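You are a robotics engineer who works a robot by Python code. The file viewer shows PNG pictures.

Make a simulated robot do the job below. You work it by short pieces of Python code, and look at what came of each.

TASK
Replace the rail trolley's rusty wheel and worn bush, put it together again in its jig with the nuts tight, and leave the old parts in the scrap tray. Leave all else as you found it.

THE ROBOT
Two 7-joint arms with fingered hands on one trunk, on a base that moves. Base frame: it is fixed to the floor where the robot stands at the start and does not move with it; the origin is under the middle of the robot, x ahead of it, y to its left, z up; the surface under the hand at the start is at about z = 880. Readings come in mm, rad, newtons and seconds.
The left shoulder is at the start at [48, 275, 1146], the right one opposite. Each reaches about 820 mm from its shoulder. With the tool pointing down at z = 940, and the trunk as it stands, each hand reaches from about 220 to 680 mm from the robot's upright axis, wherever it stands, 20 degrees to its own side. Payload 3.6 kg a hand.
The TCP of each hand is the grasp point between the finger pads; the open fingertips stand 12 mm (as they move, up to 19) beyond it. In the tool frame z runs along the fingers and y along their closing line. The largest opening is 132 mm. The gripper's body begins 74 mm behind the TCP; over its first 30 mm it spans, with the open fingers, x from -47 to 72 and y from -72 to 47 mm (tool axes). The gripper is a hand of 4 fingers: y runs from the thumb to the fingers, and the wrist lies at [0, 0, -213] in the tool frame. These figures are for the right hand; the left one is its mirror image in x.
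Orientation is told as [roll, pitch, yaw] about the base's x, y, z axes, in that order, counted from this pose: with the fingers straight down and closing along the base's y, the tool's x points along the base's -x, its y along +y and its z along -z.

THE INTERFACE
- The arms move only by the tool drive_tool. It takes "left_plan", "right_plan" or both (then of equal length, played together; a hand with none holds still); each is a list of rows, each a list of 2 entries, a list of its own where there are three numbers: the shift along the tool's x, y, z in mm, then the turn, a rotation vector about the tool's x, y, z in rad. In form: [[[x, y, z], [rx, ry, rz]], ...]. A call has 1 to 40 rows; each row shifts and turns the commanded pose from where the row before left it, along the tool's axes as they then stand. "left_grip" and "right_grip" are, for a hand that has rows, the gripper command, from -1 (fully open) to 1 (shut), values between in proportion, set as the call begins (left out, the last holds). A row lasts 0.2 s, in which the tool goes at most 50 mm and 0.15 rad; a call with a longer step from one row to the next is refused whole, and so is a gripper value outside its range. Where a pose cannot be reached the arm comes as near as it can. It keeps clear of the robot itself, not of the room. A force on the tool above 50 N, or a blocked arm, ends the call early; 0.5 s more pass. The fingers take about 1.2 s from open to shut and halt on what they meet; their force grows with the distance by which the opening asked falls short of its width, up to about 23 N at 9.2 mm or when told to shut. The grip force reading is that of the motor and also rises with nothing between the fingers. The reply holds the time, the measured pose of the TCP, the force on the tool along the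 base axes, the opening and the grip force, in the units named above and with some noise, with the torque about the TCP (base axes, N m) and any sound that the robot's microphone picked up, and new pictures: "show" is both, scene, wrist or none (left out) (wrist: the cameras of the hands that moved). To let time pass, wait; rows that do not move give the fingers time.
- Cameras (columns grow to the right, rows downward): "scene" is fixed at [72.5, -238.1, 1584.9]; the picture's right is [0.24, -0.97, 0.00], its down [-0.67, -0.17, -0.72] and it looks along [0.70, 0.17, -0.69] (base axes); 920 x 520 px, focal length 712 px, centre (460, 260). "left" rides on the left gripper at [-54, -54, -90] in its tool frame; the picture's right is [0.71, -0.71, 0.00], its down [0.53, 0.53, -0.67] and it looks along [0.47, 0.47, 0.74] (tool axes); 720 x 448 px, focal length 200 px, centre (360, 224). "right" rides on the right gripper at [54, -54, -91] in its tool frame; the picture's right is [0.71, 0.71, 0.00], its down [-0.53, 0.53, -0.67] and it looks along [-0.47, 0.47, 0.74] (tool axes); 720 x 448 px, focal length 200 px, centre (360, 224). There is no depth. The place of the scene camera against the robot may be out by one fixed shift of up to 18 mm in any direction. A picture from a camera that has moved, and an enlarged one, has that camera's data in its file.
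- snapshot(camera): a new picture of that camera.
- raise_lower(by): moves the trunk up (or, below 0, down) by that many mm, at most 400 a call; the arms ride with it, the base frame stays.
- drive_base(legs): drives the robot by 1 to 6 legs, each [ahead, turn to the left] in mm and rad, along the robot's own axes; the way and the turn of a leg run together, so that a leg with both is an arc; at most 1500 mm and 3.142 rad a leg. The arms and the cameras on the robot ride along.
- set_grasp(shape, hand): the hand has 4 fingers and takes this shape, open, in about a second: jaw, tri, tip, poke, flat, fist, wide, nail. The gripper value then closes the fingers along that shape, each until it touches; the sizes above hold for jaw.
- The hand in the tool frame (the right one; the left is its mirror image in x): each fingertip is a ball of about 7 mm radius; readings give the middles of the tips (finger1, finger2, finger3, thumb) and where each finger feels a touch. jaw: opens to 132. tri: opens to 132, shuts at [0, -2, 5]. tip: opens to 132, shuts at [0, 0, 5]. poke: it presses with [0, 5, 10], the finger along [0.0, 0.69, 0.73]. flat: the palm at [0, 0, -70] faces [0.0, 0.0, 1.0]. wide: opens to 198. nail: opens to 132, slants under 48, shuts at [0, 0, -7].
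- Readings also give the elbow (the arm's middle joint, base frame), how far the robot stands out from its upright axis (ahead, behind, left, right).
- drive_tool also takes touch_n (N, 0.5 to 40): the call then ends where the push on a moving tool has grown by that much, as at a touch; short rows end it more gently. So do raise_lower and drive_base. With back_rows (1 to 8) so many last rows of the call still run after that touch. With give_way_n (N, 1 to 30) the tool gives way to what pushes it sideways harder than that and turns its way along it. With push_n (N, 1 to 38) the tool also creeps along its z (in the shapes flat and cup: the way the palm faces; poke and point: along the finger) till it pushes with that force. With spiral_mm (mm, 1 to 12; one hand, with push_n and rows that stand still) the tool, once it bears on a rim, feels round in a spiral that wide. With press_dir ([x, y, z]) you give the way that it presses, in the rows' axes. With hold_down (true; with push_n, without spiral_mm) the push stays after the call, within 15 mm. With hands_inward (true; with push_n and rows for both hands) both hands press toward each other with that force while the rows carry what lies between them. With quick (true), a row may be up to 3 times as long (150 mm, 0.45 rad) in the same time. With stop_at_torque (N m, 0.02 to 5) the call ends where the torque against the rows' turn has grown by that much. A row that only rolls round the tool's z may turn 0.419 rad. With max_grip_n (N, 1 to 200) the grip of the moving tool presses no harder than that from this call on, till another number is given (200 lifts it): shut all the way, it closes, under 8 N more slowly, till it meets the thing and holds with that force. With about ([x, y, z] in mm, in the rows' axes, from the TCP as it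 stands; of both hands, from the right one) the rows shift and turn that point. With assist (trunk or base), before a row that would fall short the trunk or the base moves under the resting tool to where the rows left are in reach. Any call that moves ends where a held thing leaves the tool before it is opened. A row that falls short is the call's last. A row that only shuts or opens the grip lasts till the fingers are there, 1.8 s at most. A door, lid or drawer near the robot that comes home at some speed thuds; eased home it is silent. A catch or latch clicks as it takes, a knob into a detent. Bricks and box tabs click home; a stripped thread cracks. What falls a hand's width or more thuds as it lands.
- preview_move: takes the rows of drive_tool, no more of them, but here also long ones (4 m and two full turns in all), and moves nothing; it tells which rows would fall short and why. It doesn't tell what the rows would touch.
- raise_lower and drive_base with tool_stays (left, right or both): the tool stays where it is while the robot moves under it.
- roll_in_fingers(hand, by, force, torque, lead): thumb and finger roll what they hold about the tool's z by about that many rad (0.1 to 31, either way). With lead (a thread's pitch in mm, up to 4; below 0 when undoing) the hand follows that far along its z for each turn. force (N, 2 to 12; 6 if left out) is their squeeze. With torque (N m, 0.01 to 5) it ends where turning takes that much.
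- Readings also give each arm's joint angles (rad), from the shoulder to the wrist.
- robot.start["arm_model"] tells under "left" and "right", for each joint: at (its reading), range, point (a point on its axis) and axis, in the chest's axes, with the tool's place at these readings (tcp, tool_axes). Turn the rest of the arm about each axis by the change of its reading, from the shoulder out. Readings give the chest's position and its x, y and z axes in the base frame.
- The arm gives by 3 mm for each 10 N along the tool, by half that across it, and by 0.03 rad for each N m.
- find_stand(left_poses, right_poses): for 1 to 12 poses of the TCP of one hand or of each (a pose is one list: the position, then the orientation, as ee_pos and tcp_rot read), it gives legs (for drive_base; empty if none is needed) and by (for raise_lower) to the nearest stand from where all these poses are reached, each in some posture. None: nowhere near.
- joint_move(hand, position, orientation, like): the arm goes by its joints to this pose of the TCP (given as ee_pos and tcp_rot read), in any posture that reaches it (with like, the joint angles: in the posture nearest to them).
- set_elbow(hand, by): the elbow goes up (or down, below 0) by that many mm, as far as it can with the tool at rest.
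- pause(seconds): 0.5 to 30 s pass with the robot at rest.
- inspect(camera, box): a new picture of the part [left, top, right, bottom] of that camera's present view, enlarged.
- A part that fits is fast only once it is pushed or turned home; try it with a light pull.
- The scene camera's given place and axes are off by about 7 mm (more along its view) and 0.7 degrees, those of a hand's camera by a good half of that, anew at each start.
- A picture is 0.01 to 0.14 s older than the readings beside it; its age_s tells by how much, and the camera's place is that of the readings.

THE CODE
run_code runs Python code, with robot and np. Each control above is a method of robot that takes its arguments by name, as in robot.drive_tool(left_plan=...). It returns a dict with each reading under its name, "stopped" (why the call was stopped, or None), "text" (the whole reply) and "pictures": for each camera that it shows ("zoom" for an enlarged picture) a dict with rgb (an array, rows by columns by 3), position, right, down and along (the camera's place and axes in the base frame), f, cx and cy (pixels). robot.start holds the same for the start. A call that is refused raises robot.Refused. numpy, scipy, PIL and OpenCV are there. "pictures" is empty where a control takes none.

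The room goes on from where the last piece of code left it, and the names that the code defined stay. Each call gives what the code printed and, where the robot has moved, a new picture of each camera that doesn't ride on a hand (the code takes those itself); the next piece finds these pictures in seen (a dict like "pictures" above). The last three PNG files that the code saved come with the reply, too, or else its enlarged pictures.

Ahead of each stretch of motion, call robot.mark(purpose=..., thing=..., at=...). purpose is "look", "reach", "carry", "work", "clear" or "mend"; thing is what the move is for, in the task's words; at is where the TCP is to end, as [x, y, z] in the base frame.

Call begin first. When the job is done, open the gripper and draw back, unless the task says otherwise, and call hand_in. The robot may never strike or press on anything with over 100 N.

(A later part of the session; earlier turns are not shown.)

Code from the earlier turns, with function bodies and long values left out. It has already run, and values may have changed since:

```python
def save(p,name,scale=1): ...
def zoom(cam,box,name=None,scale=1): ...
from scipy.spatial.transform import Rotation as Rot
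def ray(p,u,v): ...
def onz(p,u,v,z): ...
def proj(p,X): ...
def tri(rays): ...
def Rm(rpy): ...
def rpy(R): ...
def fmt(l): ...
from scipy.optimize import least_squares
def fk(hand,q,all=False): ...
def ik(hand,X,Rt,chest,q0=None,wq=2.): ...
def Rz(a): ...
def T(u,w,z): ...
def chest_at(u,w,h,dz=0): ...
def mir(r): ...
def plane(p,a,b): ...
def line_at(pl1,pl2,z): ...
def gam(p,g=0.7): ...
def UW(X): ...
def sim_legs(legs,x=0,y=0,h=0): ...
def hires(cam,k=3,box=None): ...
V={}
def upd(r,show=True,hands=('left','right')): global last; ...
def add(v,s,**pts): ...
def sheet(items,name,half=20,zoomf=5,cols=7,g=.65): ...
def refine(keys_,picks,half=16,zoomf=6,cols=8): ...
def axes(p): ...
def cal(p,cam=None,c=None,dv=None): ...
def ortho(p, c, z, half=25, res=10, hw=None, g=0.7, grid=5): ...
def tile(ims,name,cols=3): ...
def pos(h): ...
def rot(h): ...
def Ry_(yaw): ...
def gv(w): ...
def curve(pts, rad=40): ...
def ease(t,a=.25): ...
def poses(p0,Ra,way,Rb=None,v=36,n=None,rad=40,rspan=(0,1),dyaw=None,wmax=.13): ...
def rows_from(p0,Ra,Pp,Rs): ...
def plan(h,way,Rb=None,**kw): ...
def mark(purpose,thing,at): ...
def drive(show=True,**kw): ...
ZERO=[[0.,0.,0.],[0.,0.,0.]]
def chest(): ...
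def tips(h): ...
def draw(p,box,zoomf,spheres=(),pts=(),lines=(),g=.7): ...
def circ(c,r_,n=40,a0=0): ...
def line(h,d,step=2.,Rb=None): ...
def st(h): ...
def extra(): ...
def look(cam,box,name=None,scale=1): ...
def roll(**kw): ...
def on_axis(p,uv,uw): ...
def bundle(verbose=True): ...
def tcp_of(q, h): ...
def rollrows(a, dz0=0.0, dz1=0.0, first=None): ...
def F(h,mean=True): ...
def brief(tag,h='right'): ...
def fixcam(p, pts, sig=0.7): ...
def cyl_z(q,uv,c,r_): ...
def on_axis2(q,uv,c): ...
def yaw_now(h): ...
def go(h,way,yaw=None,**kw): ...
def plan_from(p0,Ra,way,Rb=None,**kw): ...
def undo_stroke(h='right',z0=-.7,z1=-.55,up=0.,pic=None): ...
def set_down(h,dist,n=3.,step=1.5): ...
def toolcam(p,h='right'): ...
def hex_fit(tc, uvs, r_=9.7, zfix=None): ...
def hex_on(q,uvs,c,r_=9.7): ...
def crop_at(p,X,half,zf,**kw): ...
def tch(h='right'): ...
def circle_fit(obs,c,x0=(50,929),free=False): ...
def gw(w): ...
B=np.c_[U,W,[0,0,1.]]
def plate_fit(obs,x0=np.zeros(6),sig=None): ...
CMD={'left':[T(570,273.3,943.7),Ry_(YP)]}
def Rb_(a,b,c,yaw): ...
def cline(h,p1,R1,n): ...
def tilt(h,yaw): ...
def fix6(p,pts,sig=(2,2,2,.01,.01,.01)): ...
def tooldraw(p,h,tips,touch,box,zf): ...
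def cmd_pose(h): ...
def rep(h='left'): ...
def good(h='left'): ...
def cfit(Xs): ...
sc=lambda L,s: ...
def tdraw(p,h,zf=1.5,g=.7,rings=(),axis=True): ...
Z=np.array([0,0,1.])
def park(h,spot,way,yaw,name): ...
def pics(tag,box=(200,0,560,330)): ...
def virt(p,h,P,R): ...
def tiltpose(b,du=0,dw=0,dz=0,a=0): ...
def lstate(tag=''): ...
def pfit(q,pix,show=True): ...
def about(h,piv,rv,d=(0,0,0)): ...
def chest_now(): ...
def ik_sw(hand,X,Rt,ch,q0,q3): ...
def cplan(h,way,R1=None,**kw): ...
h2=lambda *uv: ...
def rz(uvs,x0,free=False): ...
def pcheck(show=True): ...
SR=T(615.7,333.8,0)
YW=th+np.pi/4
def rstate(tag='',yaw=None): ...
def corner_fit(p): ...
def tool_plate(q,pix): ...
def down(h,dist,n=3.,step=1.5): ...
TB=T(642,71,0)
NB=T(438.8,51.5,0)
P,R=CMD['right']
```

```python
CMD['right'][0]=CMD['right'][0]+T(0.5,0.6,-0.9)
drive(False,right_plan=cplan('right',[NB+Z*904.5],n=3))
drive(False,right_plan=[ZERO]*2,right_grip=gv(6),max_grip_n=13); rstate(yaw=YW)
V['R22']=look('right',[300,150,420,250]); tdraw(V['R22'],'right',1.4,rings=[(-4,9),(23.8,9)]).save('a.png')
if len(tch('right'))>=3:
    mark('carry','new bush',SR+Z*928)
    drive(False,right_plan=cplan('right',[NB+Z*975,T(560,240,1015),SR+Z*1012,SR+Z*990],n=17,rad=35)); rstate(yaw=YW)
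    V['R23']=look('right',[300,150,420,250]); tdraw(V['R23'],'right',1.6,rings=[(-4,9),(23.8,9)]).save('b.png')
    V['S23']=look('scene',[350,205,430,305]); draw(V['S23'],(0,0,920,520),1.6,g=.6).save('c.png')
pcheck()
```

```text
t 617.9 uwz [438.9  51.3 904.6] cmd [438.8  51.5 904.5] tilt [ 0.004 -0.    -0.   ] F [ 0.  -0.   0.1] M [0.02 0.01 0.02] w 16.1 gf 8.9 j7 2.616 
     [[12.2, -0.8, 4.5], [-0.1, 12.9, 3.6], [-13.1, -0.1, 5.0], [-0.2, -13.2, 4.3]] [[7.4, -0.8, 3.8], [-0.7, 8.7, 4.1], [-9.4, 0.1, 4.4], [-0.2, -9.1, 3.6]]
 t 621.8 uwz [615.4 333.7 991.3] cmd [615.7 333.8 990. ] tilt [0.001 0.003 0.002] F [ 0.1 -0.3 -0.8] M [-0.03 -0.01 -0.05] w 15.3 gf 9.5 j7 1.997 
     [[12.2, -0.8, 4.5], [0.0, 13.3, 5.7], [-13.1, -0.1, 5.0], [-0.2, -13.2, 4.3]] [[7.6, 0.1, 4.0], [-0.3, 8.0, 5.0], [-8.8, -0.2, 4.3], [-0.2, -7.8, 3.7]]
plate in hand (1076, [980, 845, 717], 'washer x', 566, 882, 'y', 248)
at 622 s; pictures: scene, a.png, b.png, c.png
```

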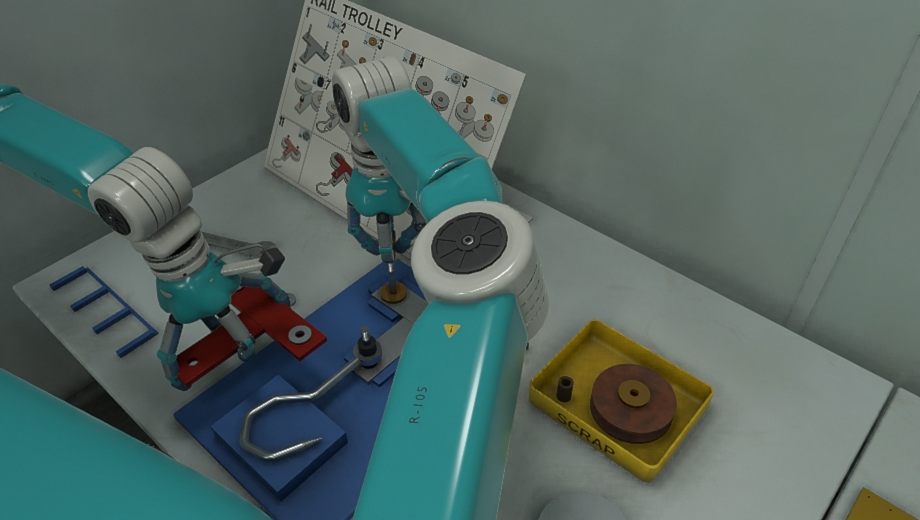

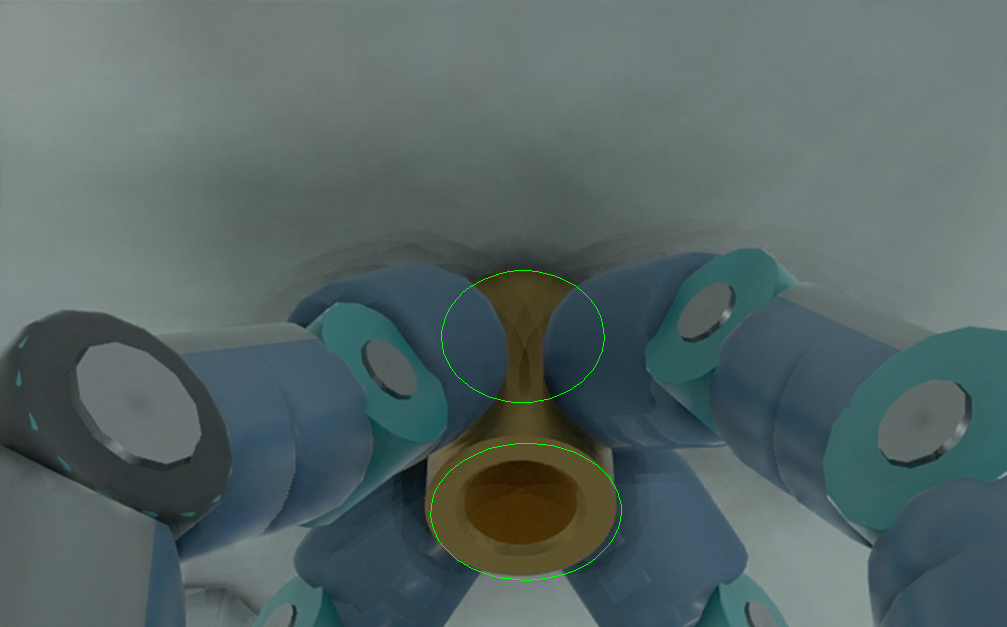

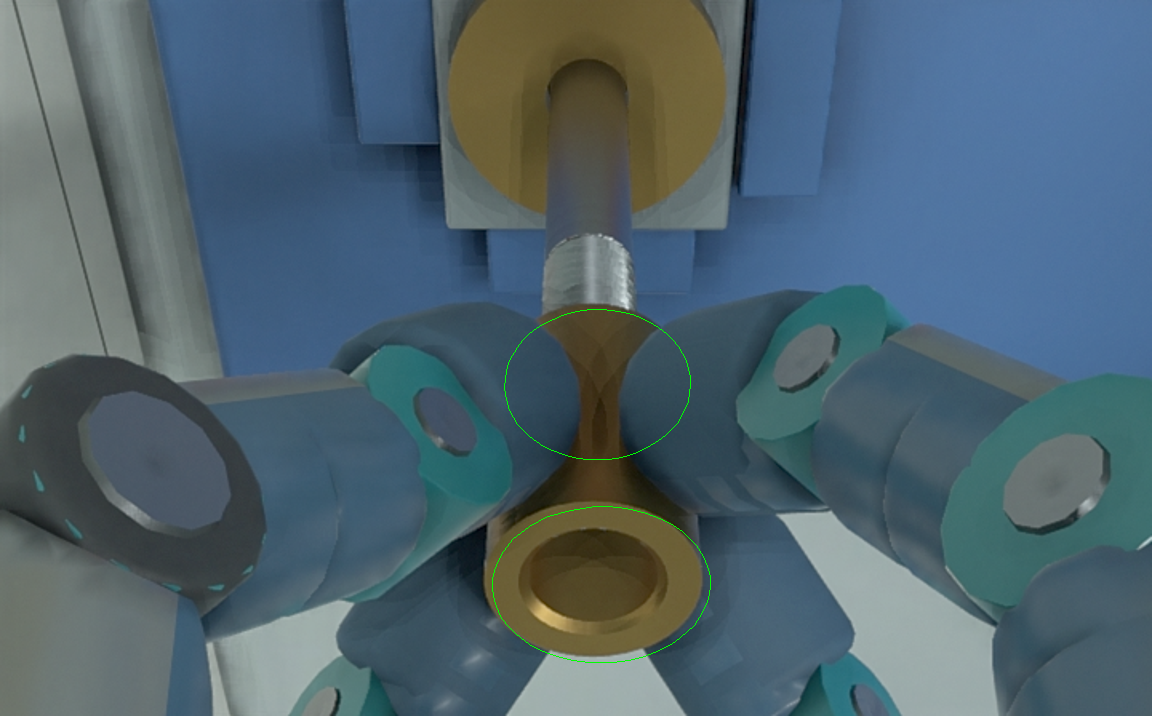

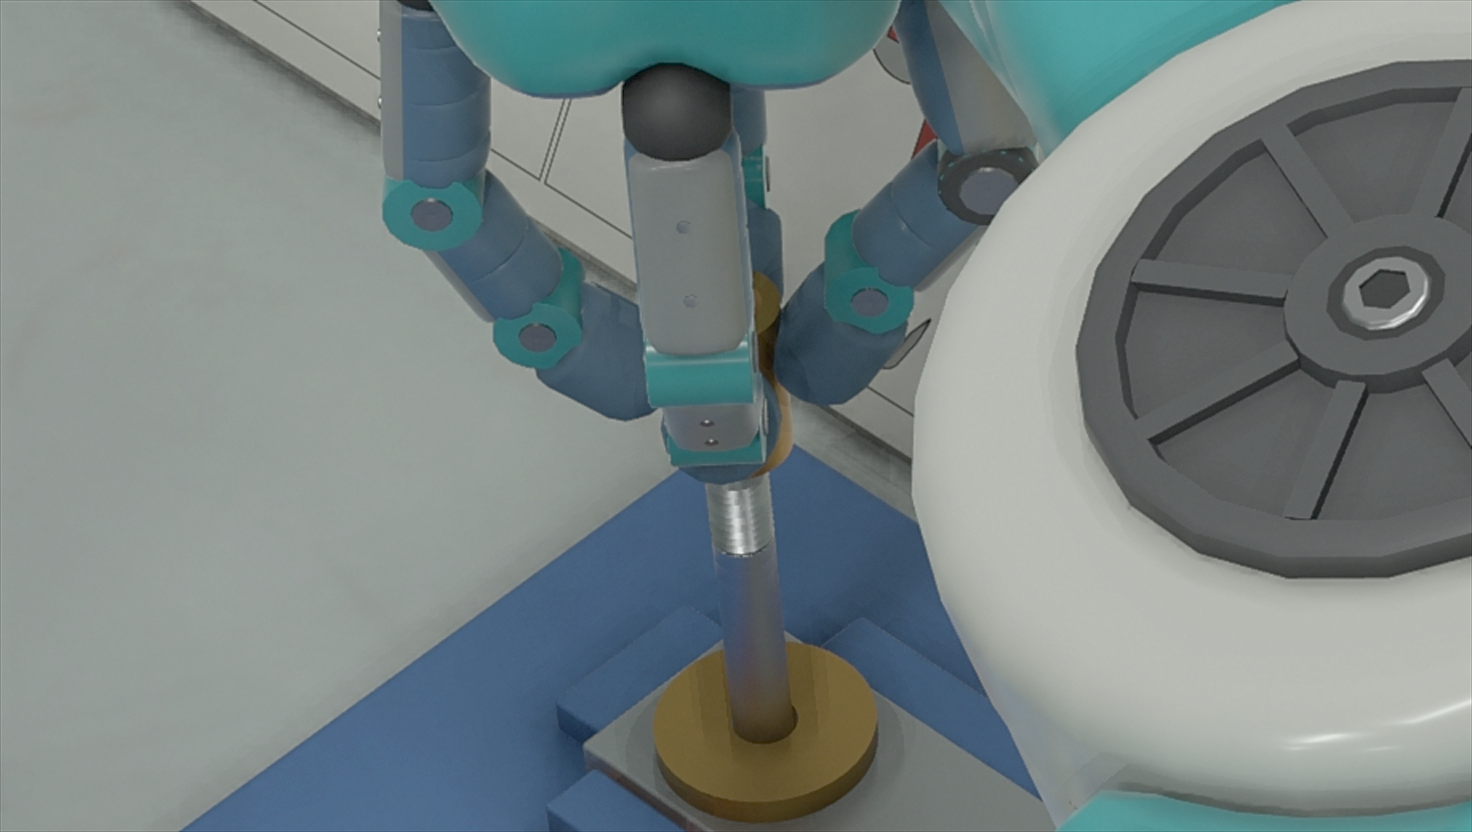

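```python
def tool_on(p,h,uv,z):
    q=toolcam(p,h); d=q['along']+q['right']*(uv[0]-q['cx'])/q['f']+q['down']*(uv[1]-q['cy'])/q['f']
    return q['position']+d*(z-q['position'][2])/d[2]
Rr=Ry_(YW)
for nm,uv,z in [('stud base near edge',(588/1.6,59/1.6),87),('washer left',(449/1.6,88/1.6),87),('washer right',(726/1.6,85/1.6),87),('bush bottom near',(597/1.6,304/1.6),23.8)]:
    print(nm,np.round(B.T@Rr@tool_on(V['R23'],'right',uv,z),2))
mark('work','new bush',SR+Z*928)
CMD['right'][0]=CMD['right'][0]+T(-0.5,0,0.5)
drive(False,right_plan=cline('right',SR+Z*986,Rr,2)+cline('right',SR+Z*975,Rr,4)+cline('right',SR+Z*932,Rr,9)+cline('right',SR+Z*926,Rr,4),touch_n=4); rstate(yaw=YW)
if last['stopped']: CMD['right'][0]=cmd_pose('right')[0]
V['R24']=look('right',[300,150,420,250]); tdraw(V['R24'],'right',1.6,rings=[(-4,9),(23.8,9)]).save('b.png')
V['S24']=look('scene',[350,235,430,315]); draw(V['S24'],(0,0,920,520),1.6,g=.6).save('c.png')
```

```text
stud base near edge [  0.58  -5.1  -87.  ]
washer left [ 18.48  -1.13 -87.  ]
washer right [-17.23  -1.68 -87.  ]
bush bottom near [  0.18  -9.61 -23.8 ]
 t 626.1 uwz [615.2 333.1 927.4] cmd [615.7 333.8 926. ] tilt [ 0.002  0.001 -0.   ] F [-1.1  0.3  3.7] M [ 0.    0.01 -0.01] w 16.0 gf 13.0 j7 2.011 
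     [[12.2, -0.8, 4.5], [0.0, 13.3, 5.7], [-13.1, -0.1, 5.0], [0.0, -11.8, 3.3]] [[9.1, -0.7, 4.2], [0.2, 8.7, 4.9], [-9.5, -0.5, 4.1], [0.4, -8.1, 4.7]]
at 626 s; pictures: scene, b.png, c.png
```

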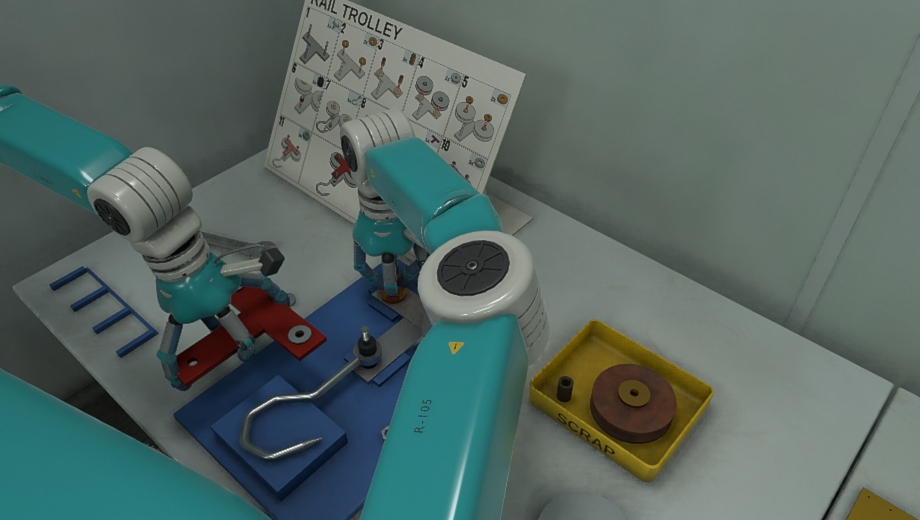

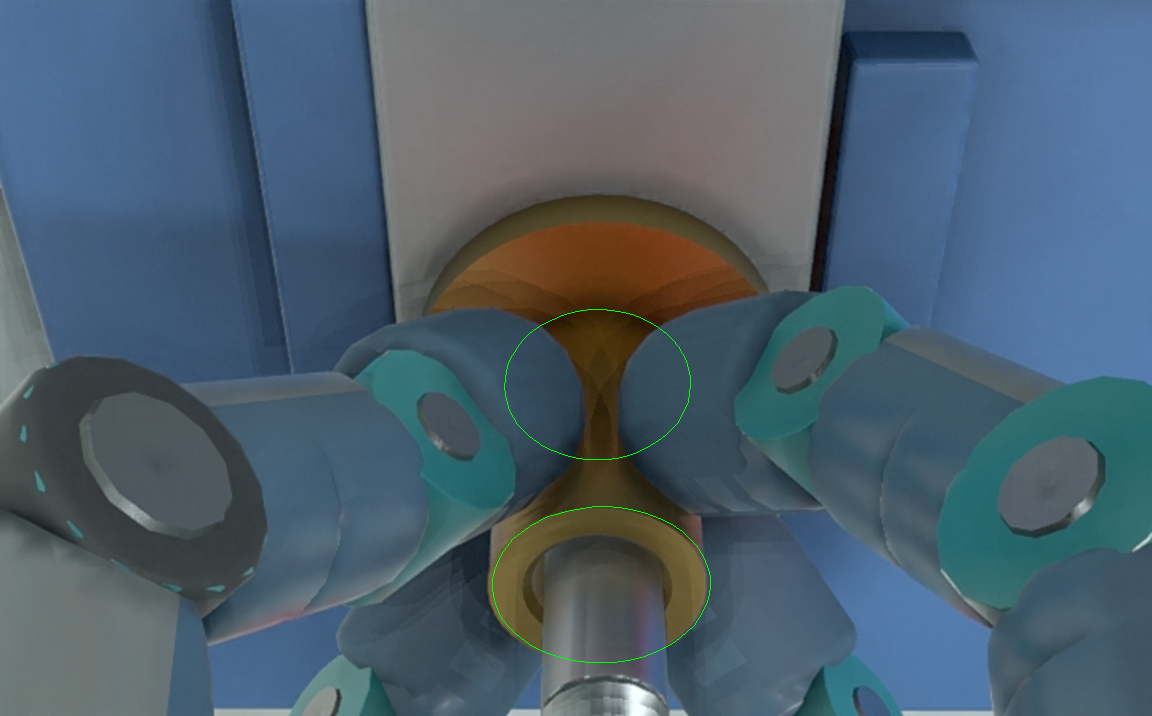

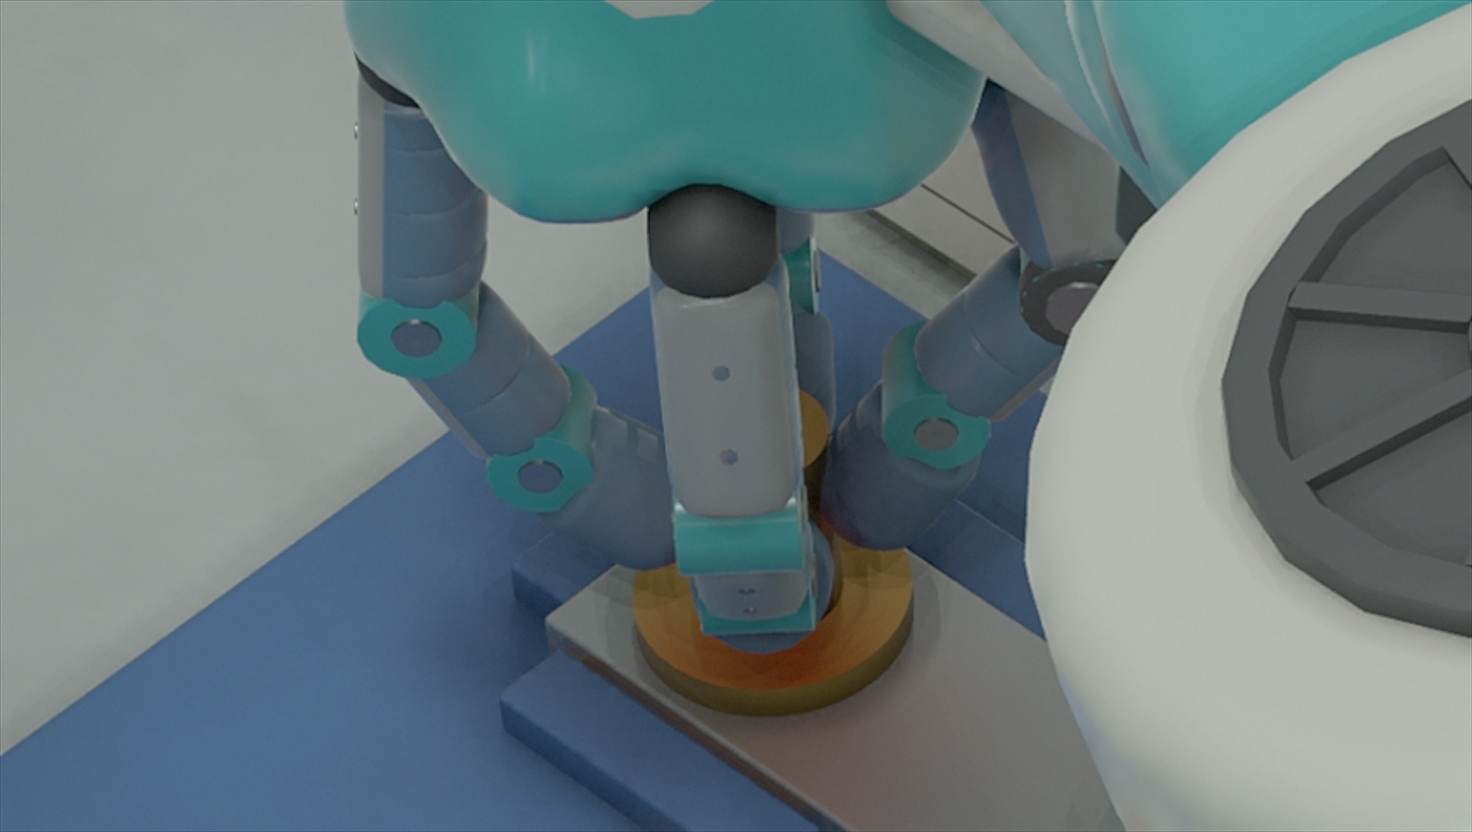

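```python
NW=T(504.1,-49.5,0)
mark('reach','new wheel',NW+Z*900)
drive(False,right_plan=[ZERO]*2+cplan('right',[SR+Z*995,T(520,0,985),NW+Z*975,NW+Z*935],n=18,rad=22),right_grip=gv(114)); rstate(yaw=YW)
V['R25']=hires('right',4,(220,60,500,300)); q=V['R25']
draw(q,(0,0,1120,960),1.2,lines=[circ(NW+Z*905.5,48),circ(NW+Z*908,9.3)],g=.6).save('a.png'); print(UW(tcp_of(cal(q),'right')[0]))
V['S25']=look('scene',[365,250,425,310]); draw(V['S25'],(0,0,920,520),1.5,g=.6,lines=[circ(SR+Z*931.8,9),circ(SR+Z*961.35,4),circ(SR+Z*904,18)]).save('b.png')
pcheck()
```

```text
t 633.0 uwz [504.4 -48.1 933.5] cmd [504.1 -49.5 935. ] tilt [ 0.002  0.001 -0.   ] F [ 0.5 -0.2  0.1] M [-0.01  0.    0.  ] w 113.2 gf 0.1 j7 2.086 
     [[63.7, -0.4, 5.0], [0.4, 63.0, 6.0], [-63.1, -0.1, 4.5], [0.6, -64.6, 5.6]] None
[504.563 -47.493 934.612]
plate in hand (1080, [981, 845, 717], 'washer x', 565, 883, 'y', 247)
at 633 s; pictures: scene, a.png, b.png
```

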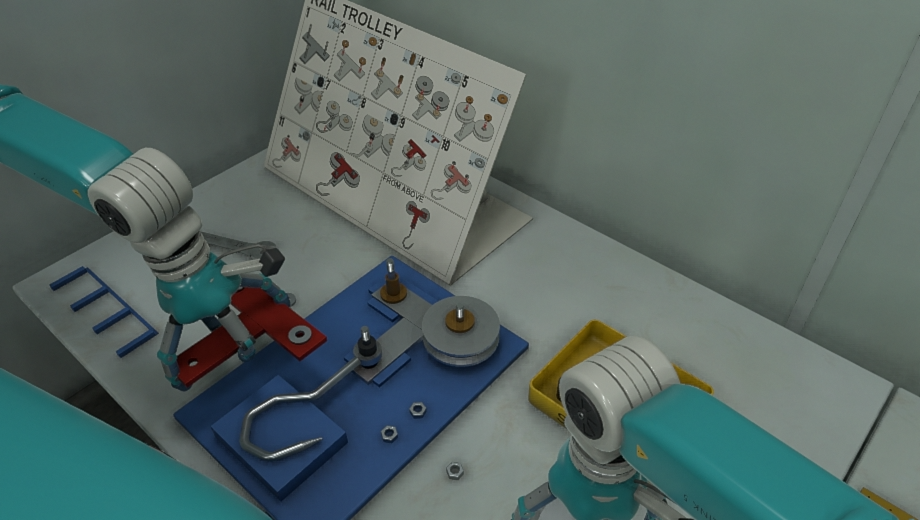

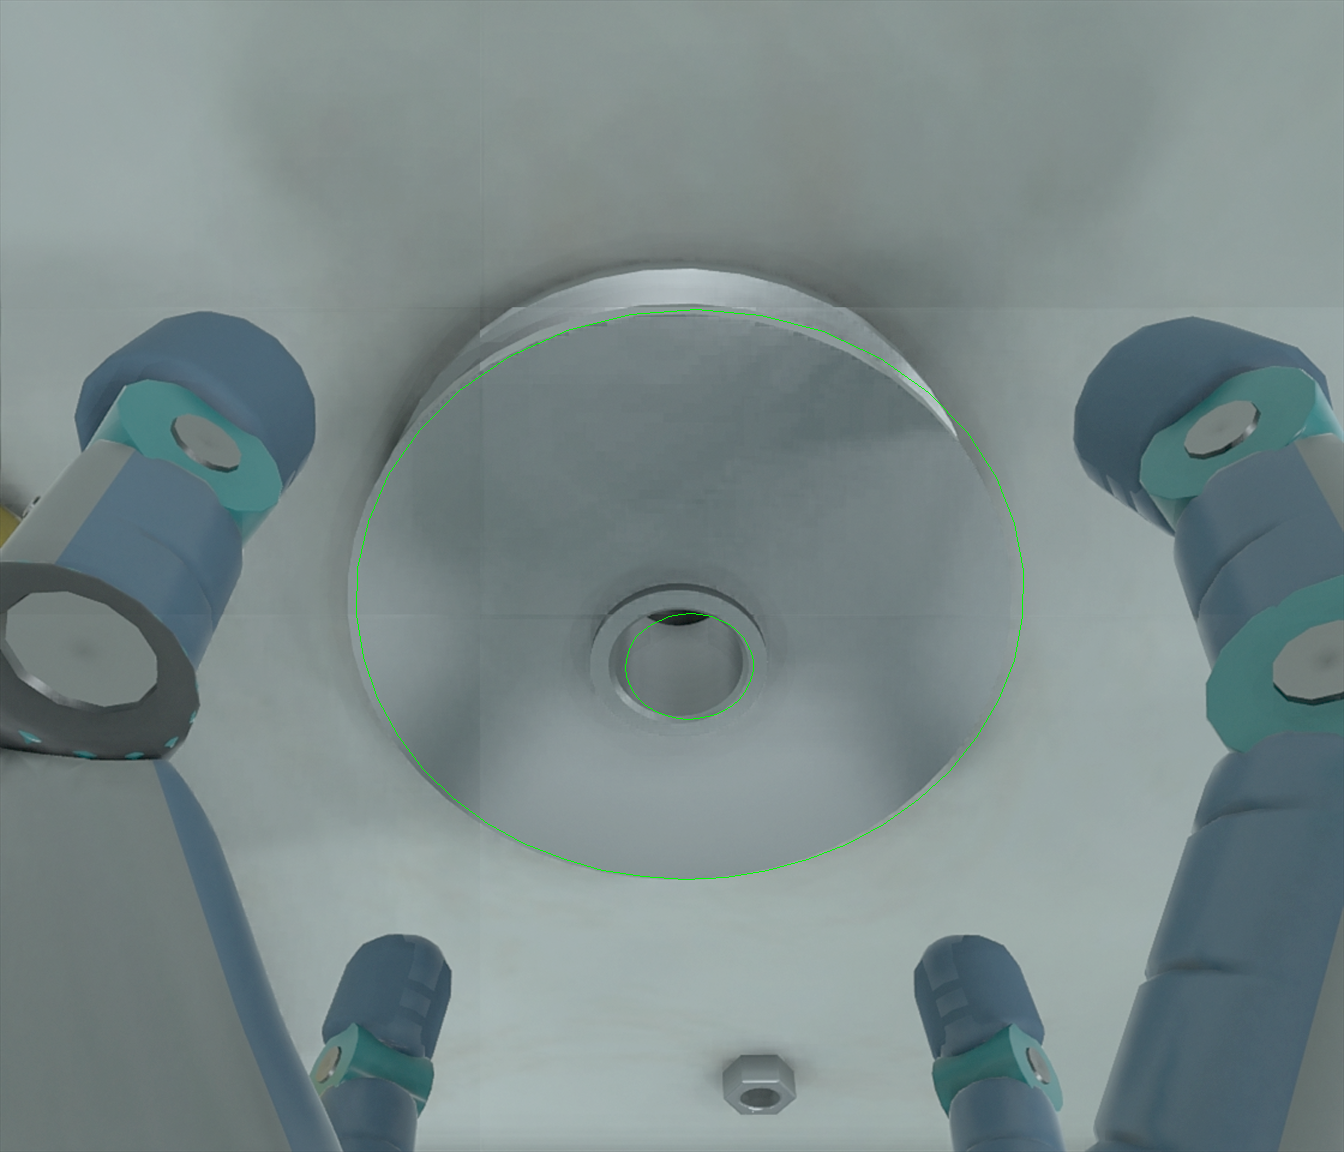

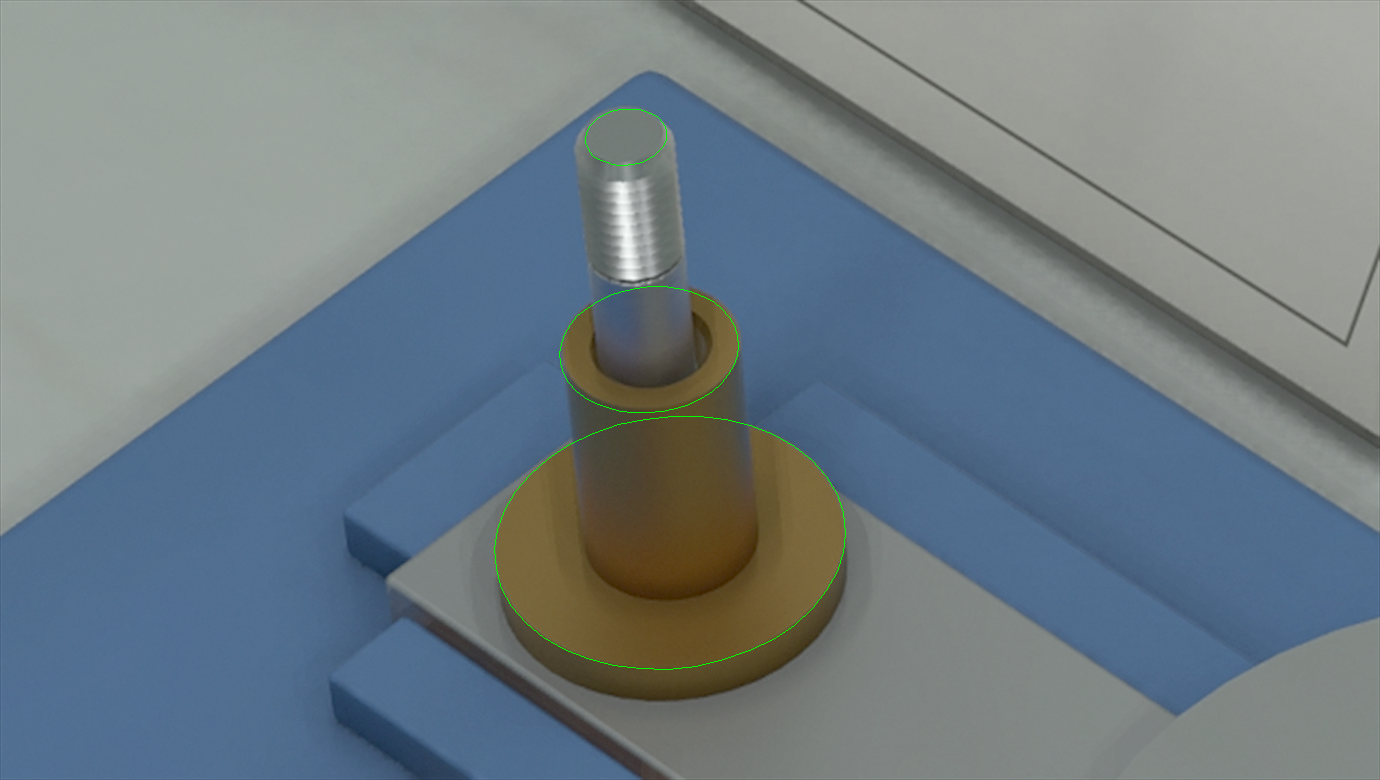

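```python
Rr=Ry_(YW)
Xs=np.array([B.T@Rr@tool_on(V['R25'],'right',(u_/1.2,v_/1.2),29.0) for u_,v_ in [(348,600),(680,316),(680,879),(1012,590),(450,795),(420,430),(935,420)]])
c,r_,res=cfit(Xs); print(c,r_,res)
d=np.clip(c[:2],-3,3)
P=CMD['right'][0]+T(d[0],d[1],0); P[2]=900.6
drive(False,right_plan=cplan('right',[P],n=4)); rstate(yaw=YW)
drive(False,right_plan=[ZERO]*2,right_grip=gv(56),max_grip_n=17); rstate(yaw=YW)
mark('carry','new wheel',SR+Z*923.3)
drive(False,right_plan=cplan('right',[P+Z*12],n=3)); rstate(yaw=YW)
V['R26']=hires('right',4,(220,100,500,320)); tdraw(V['R26'],'right',1.1,rings=[(-5.4,48),(-7.4,9.3),(-7.4,13)]).save('a.png')
```

```text
[  0.766  -1.933 -29.   ] 47.37193900723228 [ 0.54  0.07  0.23  0.14 -0.56 -0.16 -0.26]
 t 634.2 uwz [505.4 -52.  899. ] cmd [504.9 -51.4 900.6] tilt [ 0.002 -0.002  0.001] F [ 0.7 -0.5  0.4] M [-0.03  0.02  0.03] w 113.2 gf 0.0 j7 2.103 
     [[63.7, -0.4, 5.0], [0.4, 63.0, 6.0], [-63.1, -0.1, 4.5], [0.6, -64.6, 5.6]] None
 t 635.7 uwz [504.6 -52.  897.3] cmd [504.9 -51.4 900.6] tilt [-0.001  0.002  0.001] F [-0.8  0.3 -0.3] M [-0.06  0.   -0.02] w 81.3 gf 16.6 j7 2.107 
     [[43.4, 0.5, 5.4], [-0.6, 47.7, 5.0], [-46.6, 0.0, 4.6], [-0.2, -50.2, 4.6]] [[43.5, 0.1, 4.7], [-1.0, 48.3, 1.0], [-47.3, -0.1, 1.7], [-1.3, -48.2, -4.5]]
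 t 637.5 uwz [504.9 -52.5 910.9] cmd [504.9 -51.4 912.6] tilt [0.001 0.001 0.001] F [-0.3  0.2 -9. ] M [-0.01  0.02 -0.02] w 81.3 gf 16.7 j7 2.094 
     [[43.4, 0.5, 5.4], [-0.6, 47.7, 5.0], [-46.6, 0.0, 4.6], [-0.2, -50.2, 4.6]] [[43.8, 0.3, 5.1], [-1.1, 48.2, 2.1], [-46.9, 0.5, 2.5], [-1.3, -48.0, -4.1]]
at 638 s; pictures: scene, a.png
```

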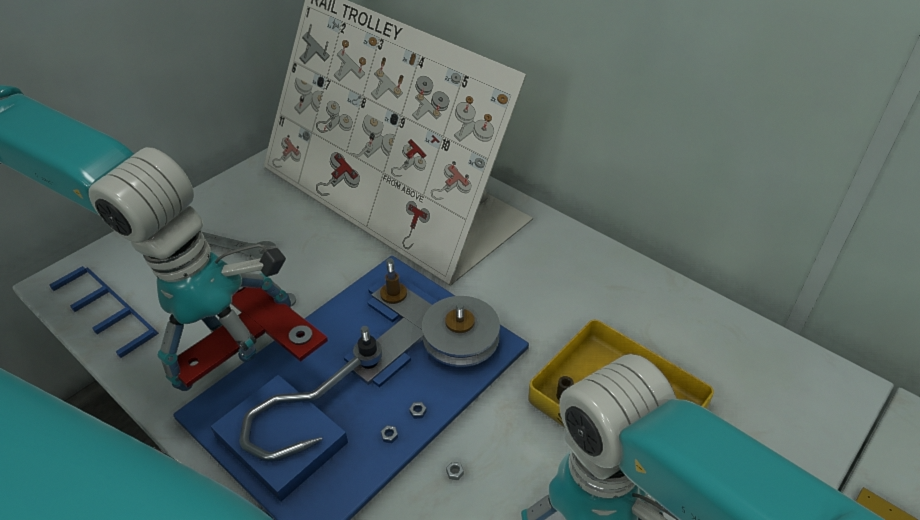

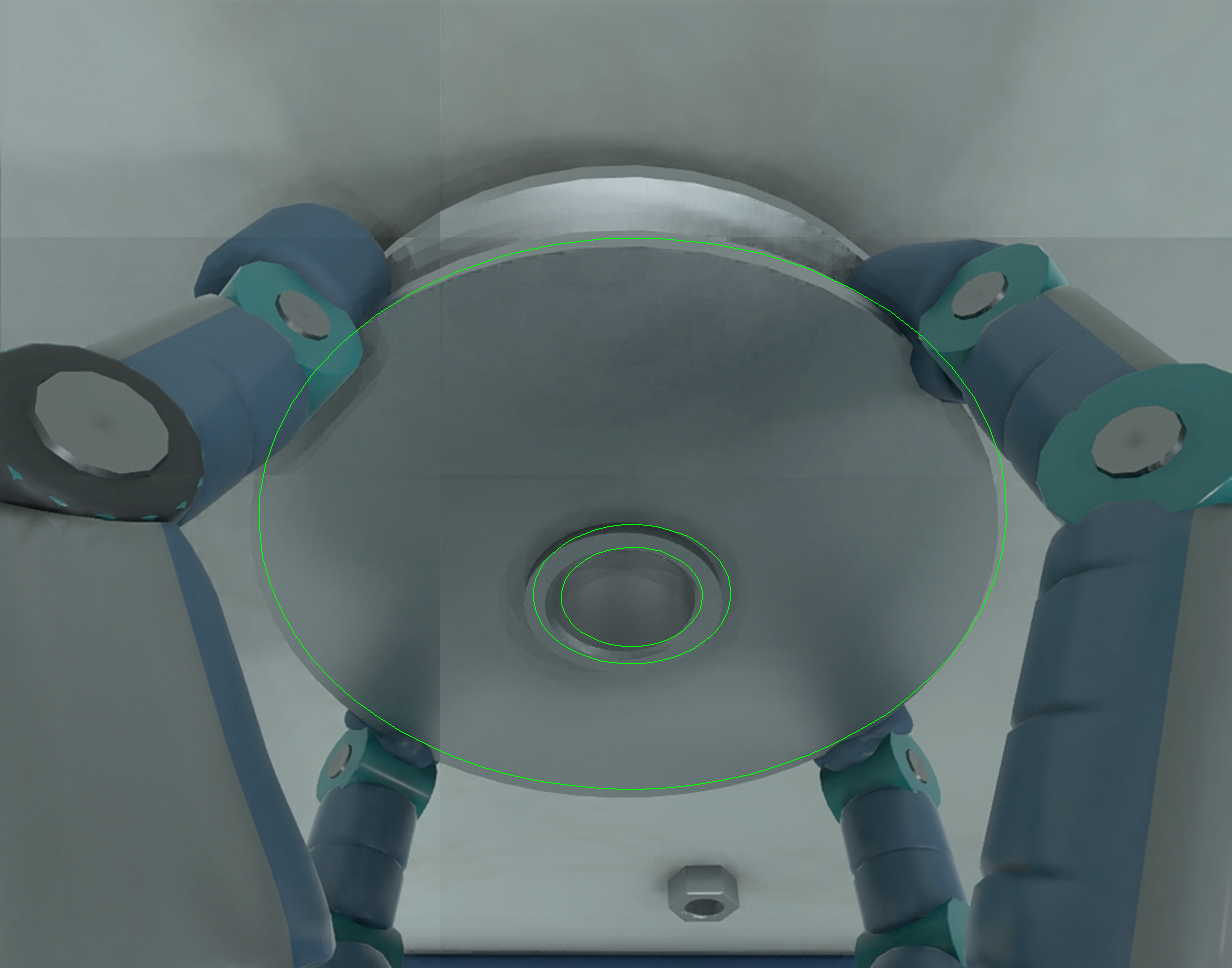

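```python
def ring_fit(p,h,rings,Rw,x0=(0,0,0,0,0),free_tilt=True):
    # rings: list of (radius, dz along tool z relative to the first, pixel list); returns centre in (u,w,z) from TCP and tilt
    q=toolcam(p,h); Bt=Rw.T@B
    def f(x):
        c=Bt@x[:3]; Rr_=Rot.from_rotvec(Bt@np.array([x[3],x[4],0])).as_matrix(); n=Rr_@np.array([0,0,1.]); out=[]
        for r_,dz,uvs in rings:
            cc=c+n*dz
            for uv in uvs:
                d=q['along']+q['right']*(uv[0]-q['cx'])/q['f']+q['down']*(uv[1]-q['cy'])/q['f']
                X=q['position']+d*((cc-q['position'])@n)/(d@n); out.append(np.linalg.norm(X-cc)-r_)
        return np.r_[out,x[3]*(2 if free_tilt else 1000),x[4]*(2 if free_tilt else 1000)]
    s=least_squares(f,np.array(x0,float),x_scale=[1,1,1,.02,.02]); return np.round(s.x,3),np.round(s.fun[:-2],2)
k=1/1.1
rim=[(251,515),(630,246),(997,510),(630,797),(460,768),(800,765),(440,288),(820,283)]
for ft in(False,True): print(ring_fit(V['R26'],'right',[(48,0,[(u_*k,v_*k) for u_,v_ in rim[:4]])],Rr,(0,0,5,0,0),ft))
xw,_=ring_fit(V['R26'],'right',[(48,0,[(u_*k,v_*k) for u_,v_ in rim[:4]])],Rr,(0,0,5,0,0),False)
print('rusty was',ring_fit(V['R9'],'right',[(48,0,[(834,650),(1347,650),(1090,459),(1090,837)])],Rr,(0,0,5,0,0),False))
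SW=SR-T(np.clip(xw[0],-2,2),np.clip(xw[1],-2,2),0)
drive(False,right_plan=cplan('right',[CMD['right'][0]+Z*85,T(590,270,1003),SW+Z*1000,SW+Z*957],n=20,rad=18)); rstate(yaw=YW)
V['R27']=hires('right',6,(300,180,420,290)); tdraw(V['R27'],'right',1.6).save('a.png')
V['S27']=look('scene',[330,225,450,345]); draw(V['S27'],(0,0,920,520),1.5,g=.6).save('b.png')
```

```text
(array([1.086, 0.654, 6.432, 0.   , 0.   ]), array([-0.21,  0.27, -0.22,  0.14]))
(array([1.086, 0.792, 5.953, 0.01 , 0.   ]), array([-0.,  0., -0.,  0.]))
rusty was (array([ 0.188, -0.596,  5.519, -0.   ,  0.   ]), array([ 0.07,  0.07, -0.09, -0.05]))
 t 642.8 uwz [615.  333.6 957.3] cmd [614.6 333.1 957. ] tilt [0.001 0.001 0.001] F [  0.1  -0.6 -10.6] M [-0.03 -0.03  0.06] w 80.7 gf 17.1 j7 2.012 
     [[43.4, 0.5, 5.4], [-0.6, 47.7, 5.0], [-46.6, 0.0, 4.6], [-0.2, -50.2, 4.6]] [[43.4, -0.3, 4.5], [-0.9, 48.1, 3.1], [-47.9, 0.8, 2.9], [-0.9, -47.0, -2.0]]
at 643 s; pictures: scene, a.png, b.png
```

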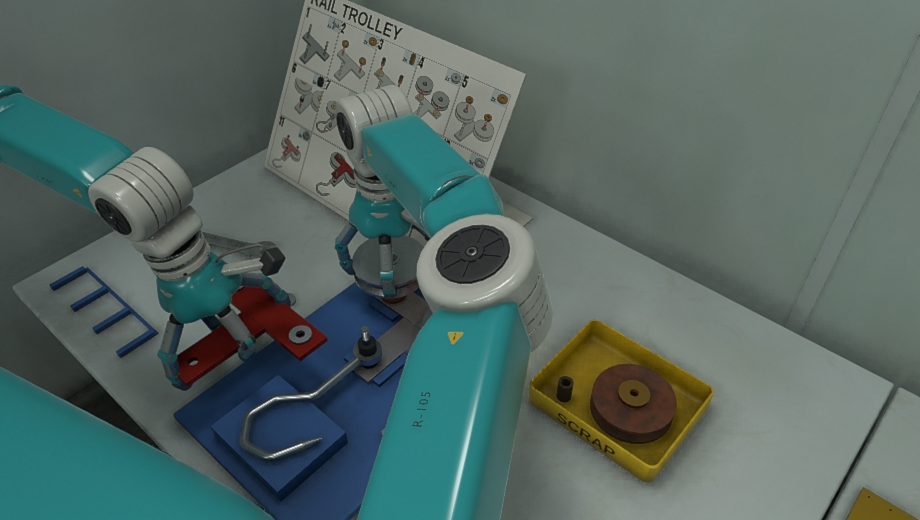

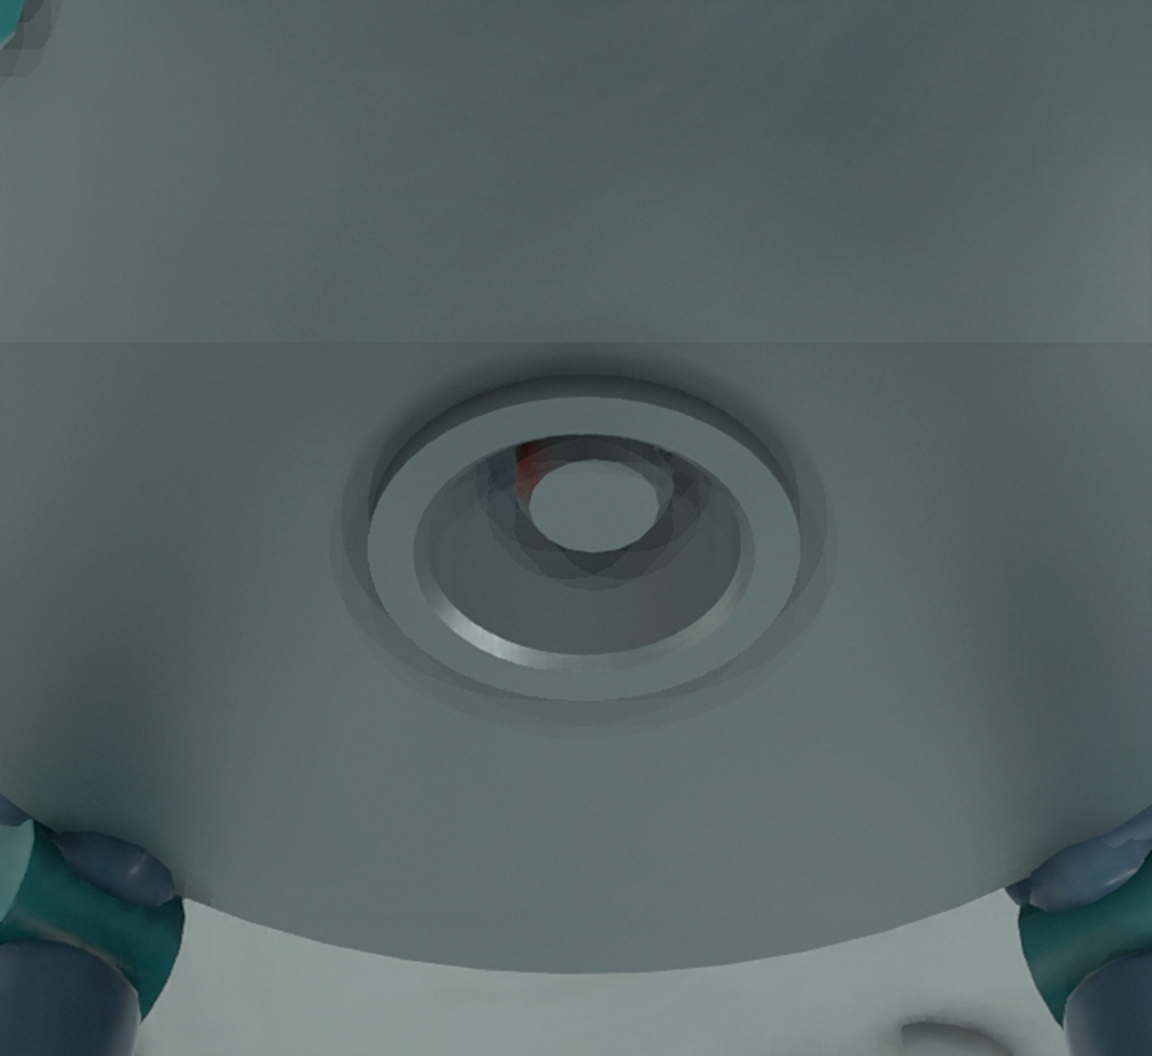

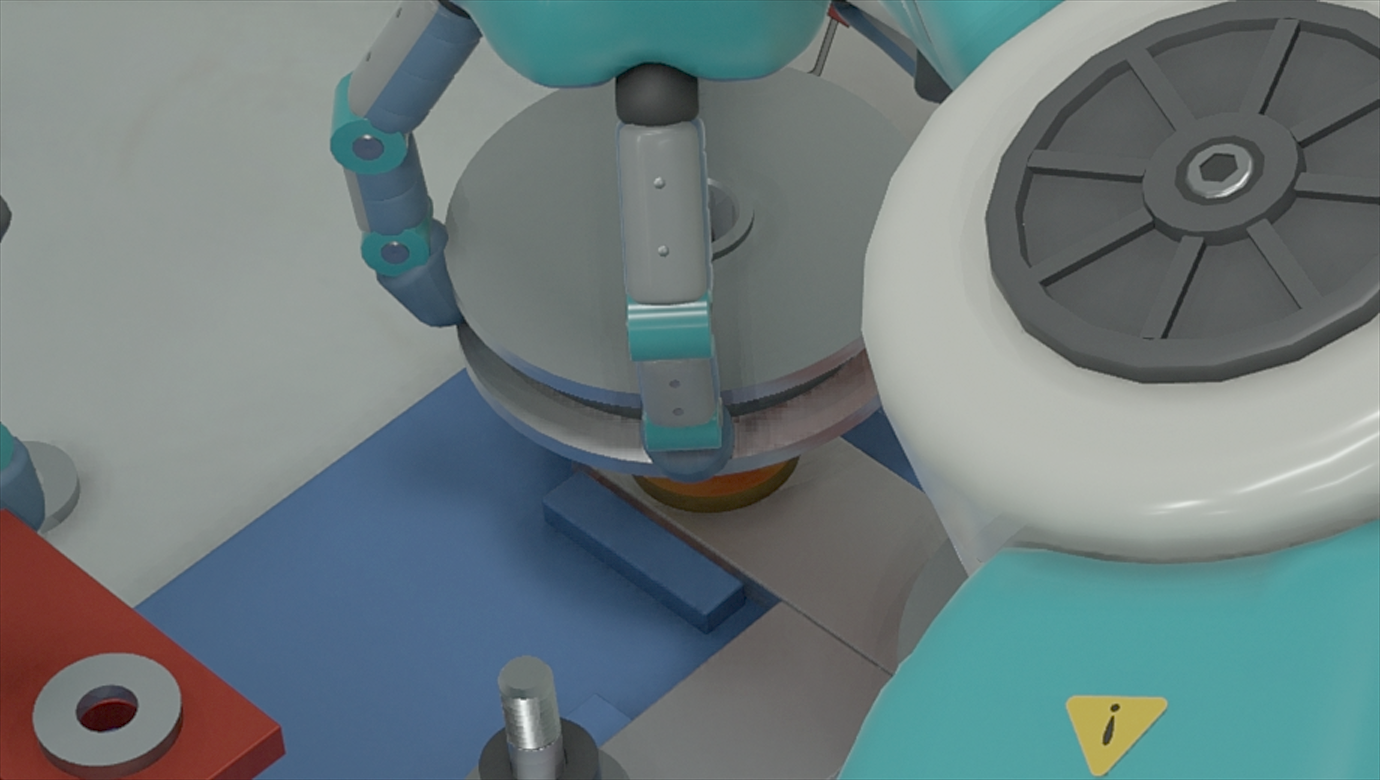

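```python
a=B.T@Rr@tool_on(V['R27'],'right',(594/1.6,505/1.6),-4.0); b=B.T@Rr@tool_on(V['R27'],'right',(584/1.6,546/1.6),-8.2); print(a,b,a-b)
d=np.clip((a-b)[:2],-1.2,1.2)
SW2=SW+T(d[0],d[1],0)
mark('work','new wheel',SW2+Z*922)
drive(False,right_plan=cline('right',SW2+Z*953,Rr,2)+cline('right',SW2+Z*944,Rr,4)+cline('right',SW2+Z*926,Rr,4)+cline('right',SW2+Z*919,Rr,4),touch_n=8); rstate(yaw=YW)
if last['stopped']: CMD['right'][0]=cmd_pose('right')[0]
V['R28']=hires('right',6,(300,180,420,290)); tdraw(V['R28'],'right',1.2).save('a.png')
V['S28']=look('scene',[330,225,450,345]); draw(V['S28'],(0,0,920,520),1.5,g=.6,lines=[circ(SR+Z*928.7,48)]).save('b.png'); pcheck()
```

```text
[0.969 0.379 4.   ] [ 1.605 -0.306  8.2  ] [-0.636  0.685 -4.2  ]
 t 644.7 uwz [614.3 334.  950.8] cmd [614.  333.8 919. ] tilt [-0.001  0.002  0.001] F [ 0.5  1.  -7.9] M [-0.04  0.   -0.02] w 80.7 gf 16.8 j7 2.018 stopped in row 7 (right hand): the force on the tool changed by as much as was asked; the commanded pose now lies on the row's line, as far along as the tool got
     [[43.4, 0.5, 5.4], [-0.6, 47.7, 5.0], [-46.6, 0.0, 4.6], [-0.2, -50.2, 4.6]] [[43.3, -0.2, 6.1], [-0.8, 48.3, 3.3], [-47.9, -0.8, 3.8], [-1.3, -48.1, -3.5]]
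plate in hand (1073, [979, 844, 716], 'washer x', 565, 881, 'y', 249)
at 645 s; pictures: scene, a.png, b.png
```

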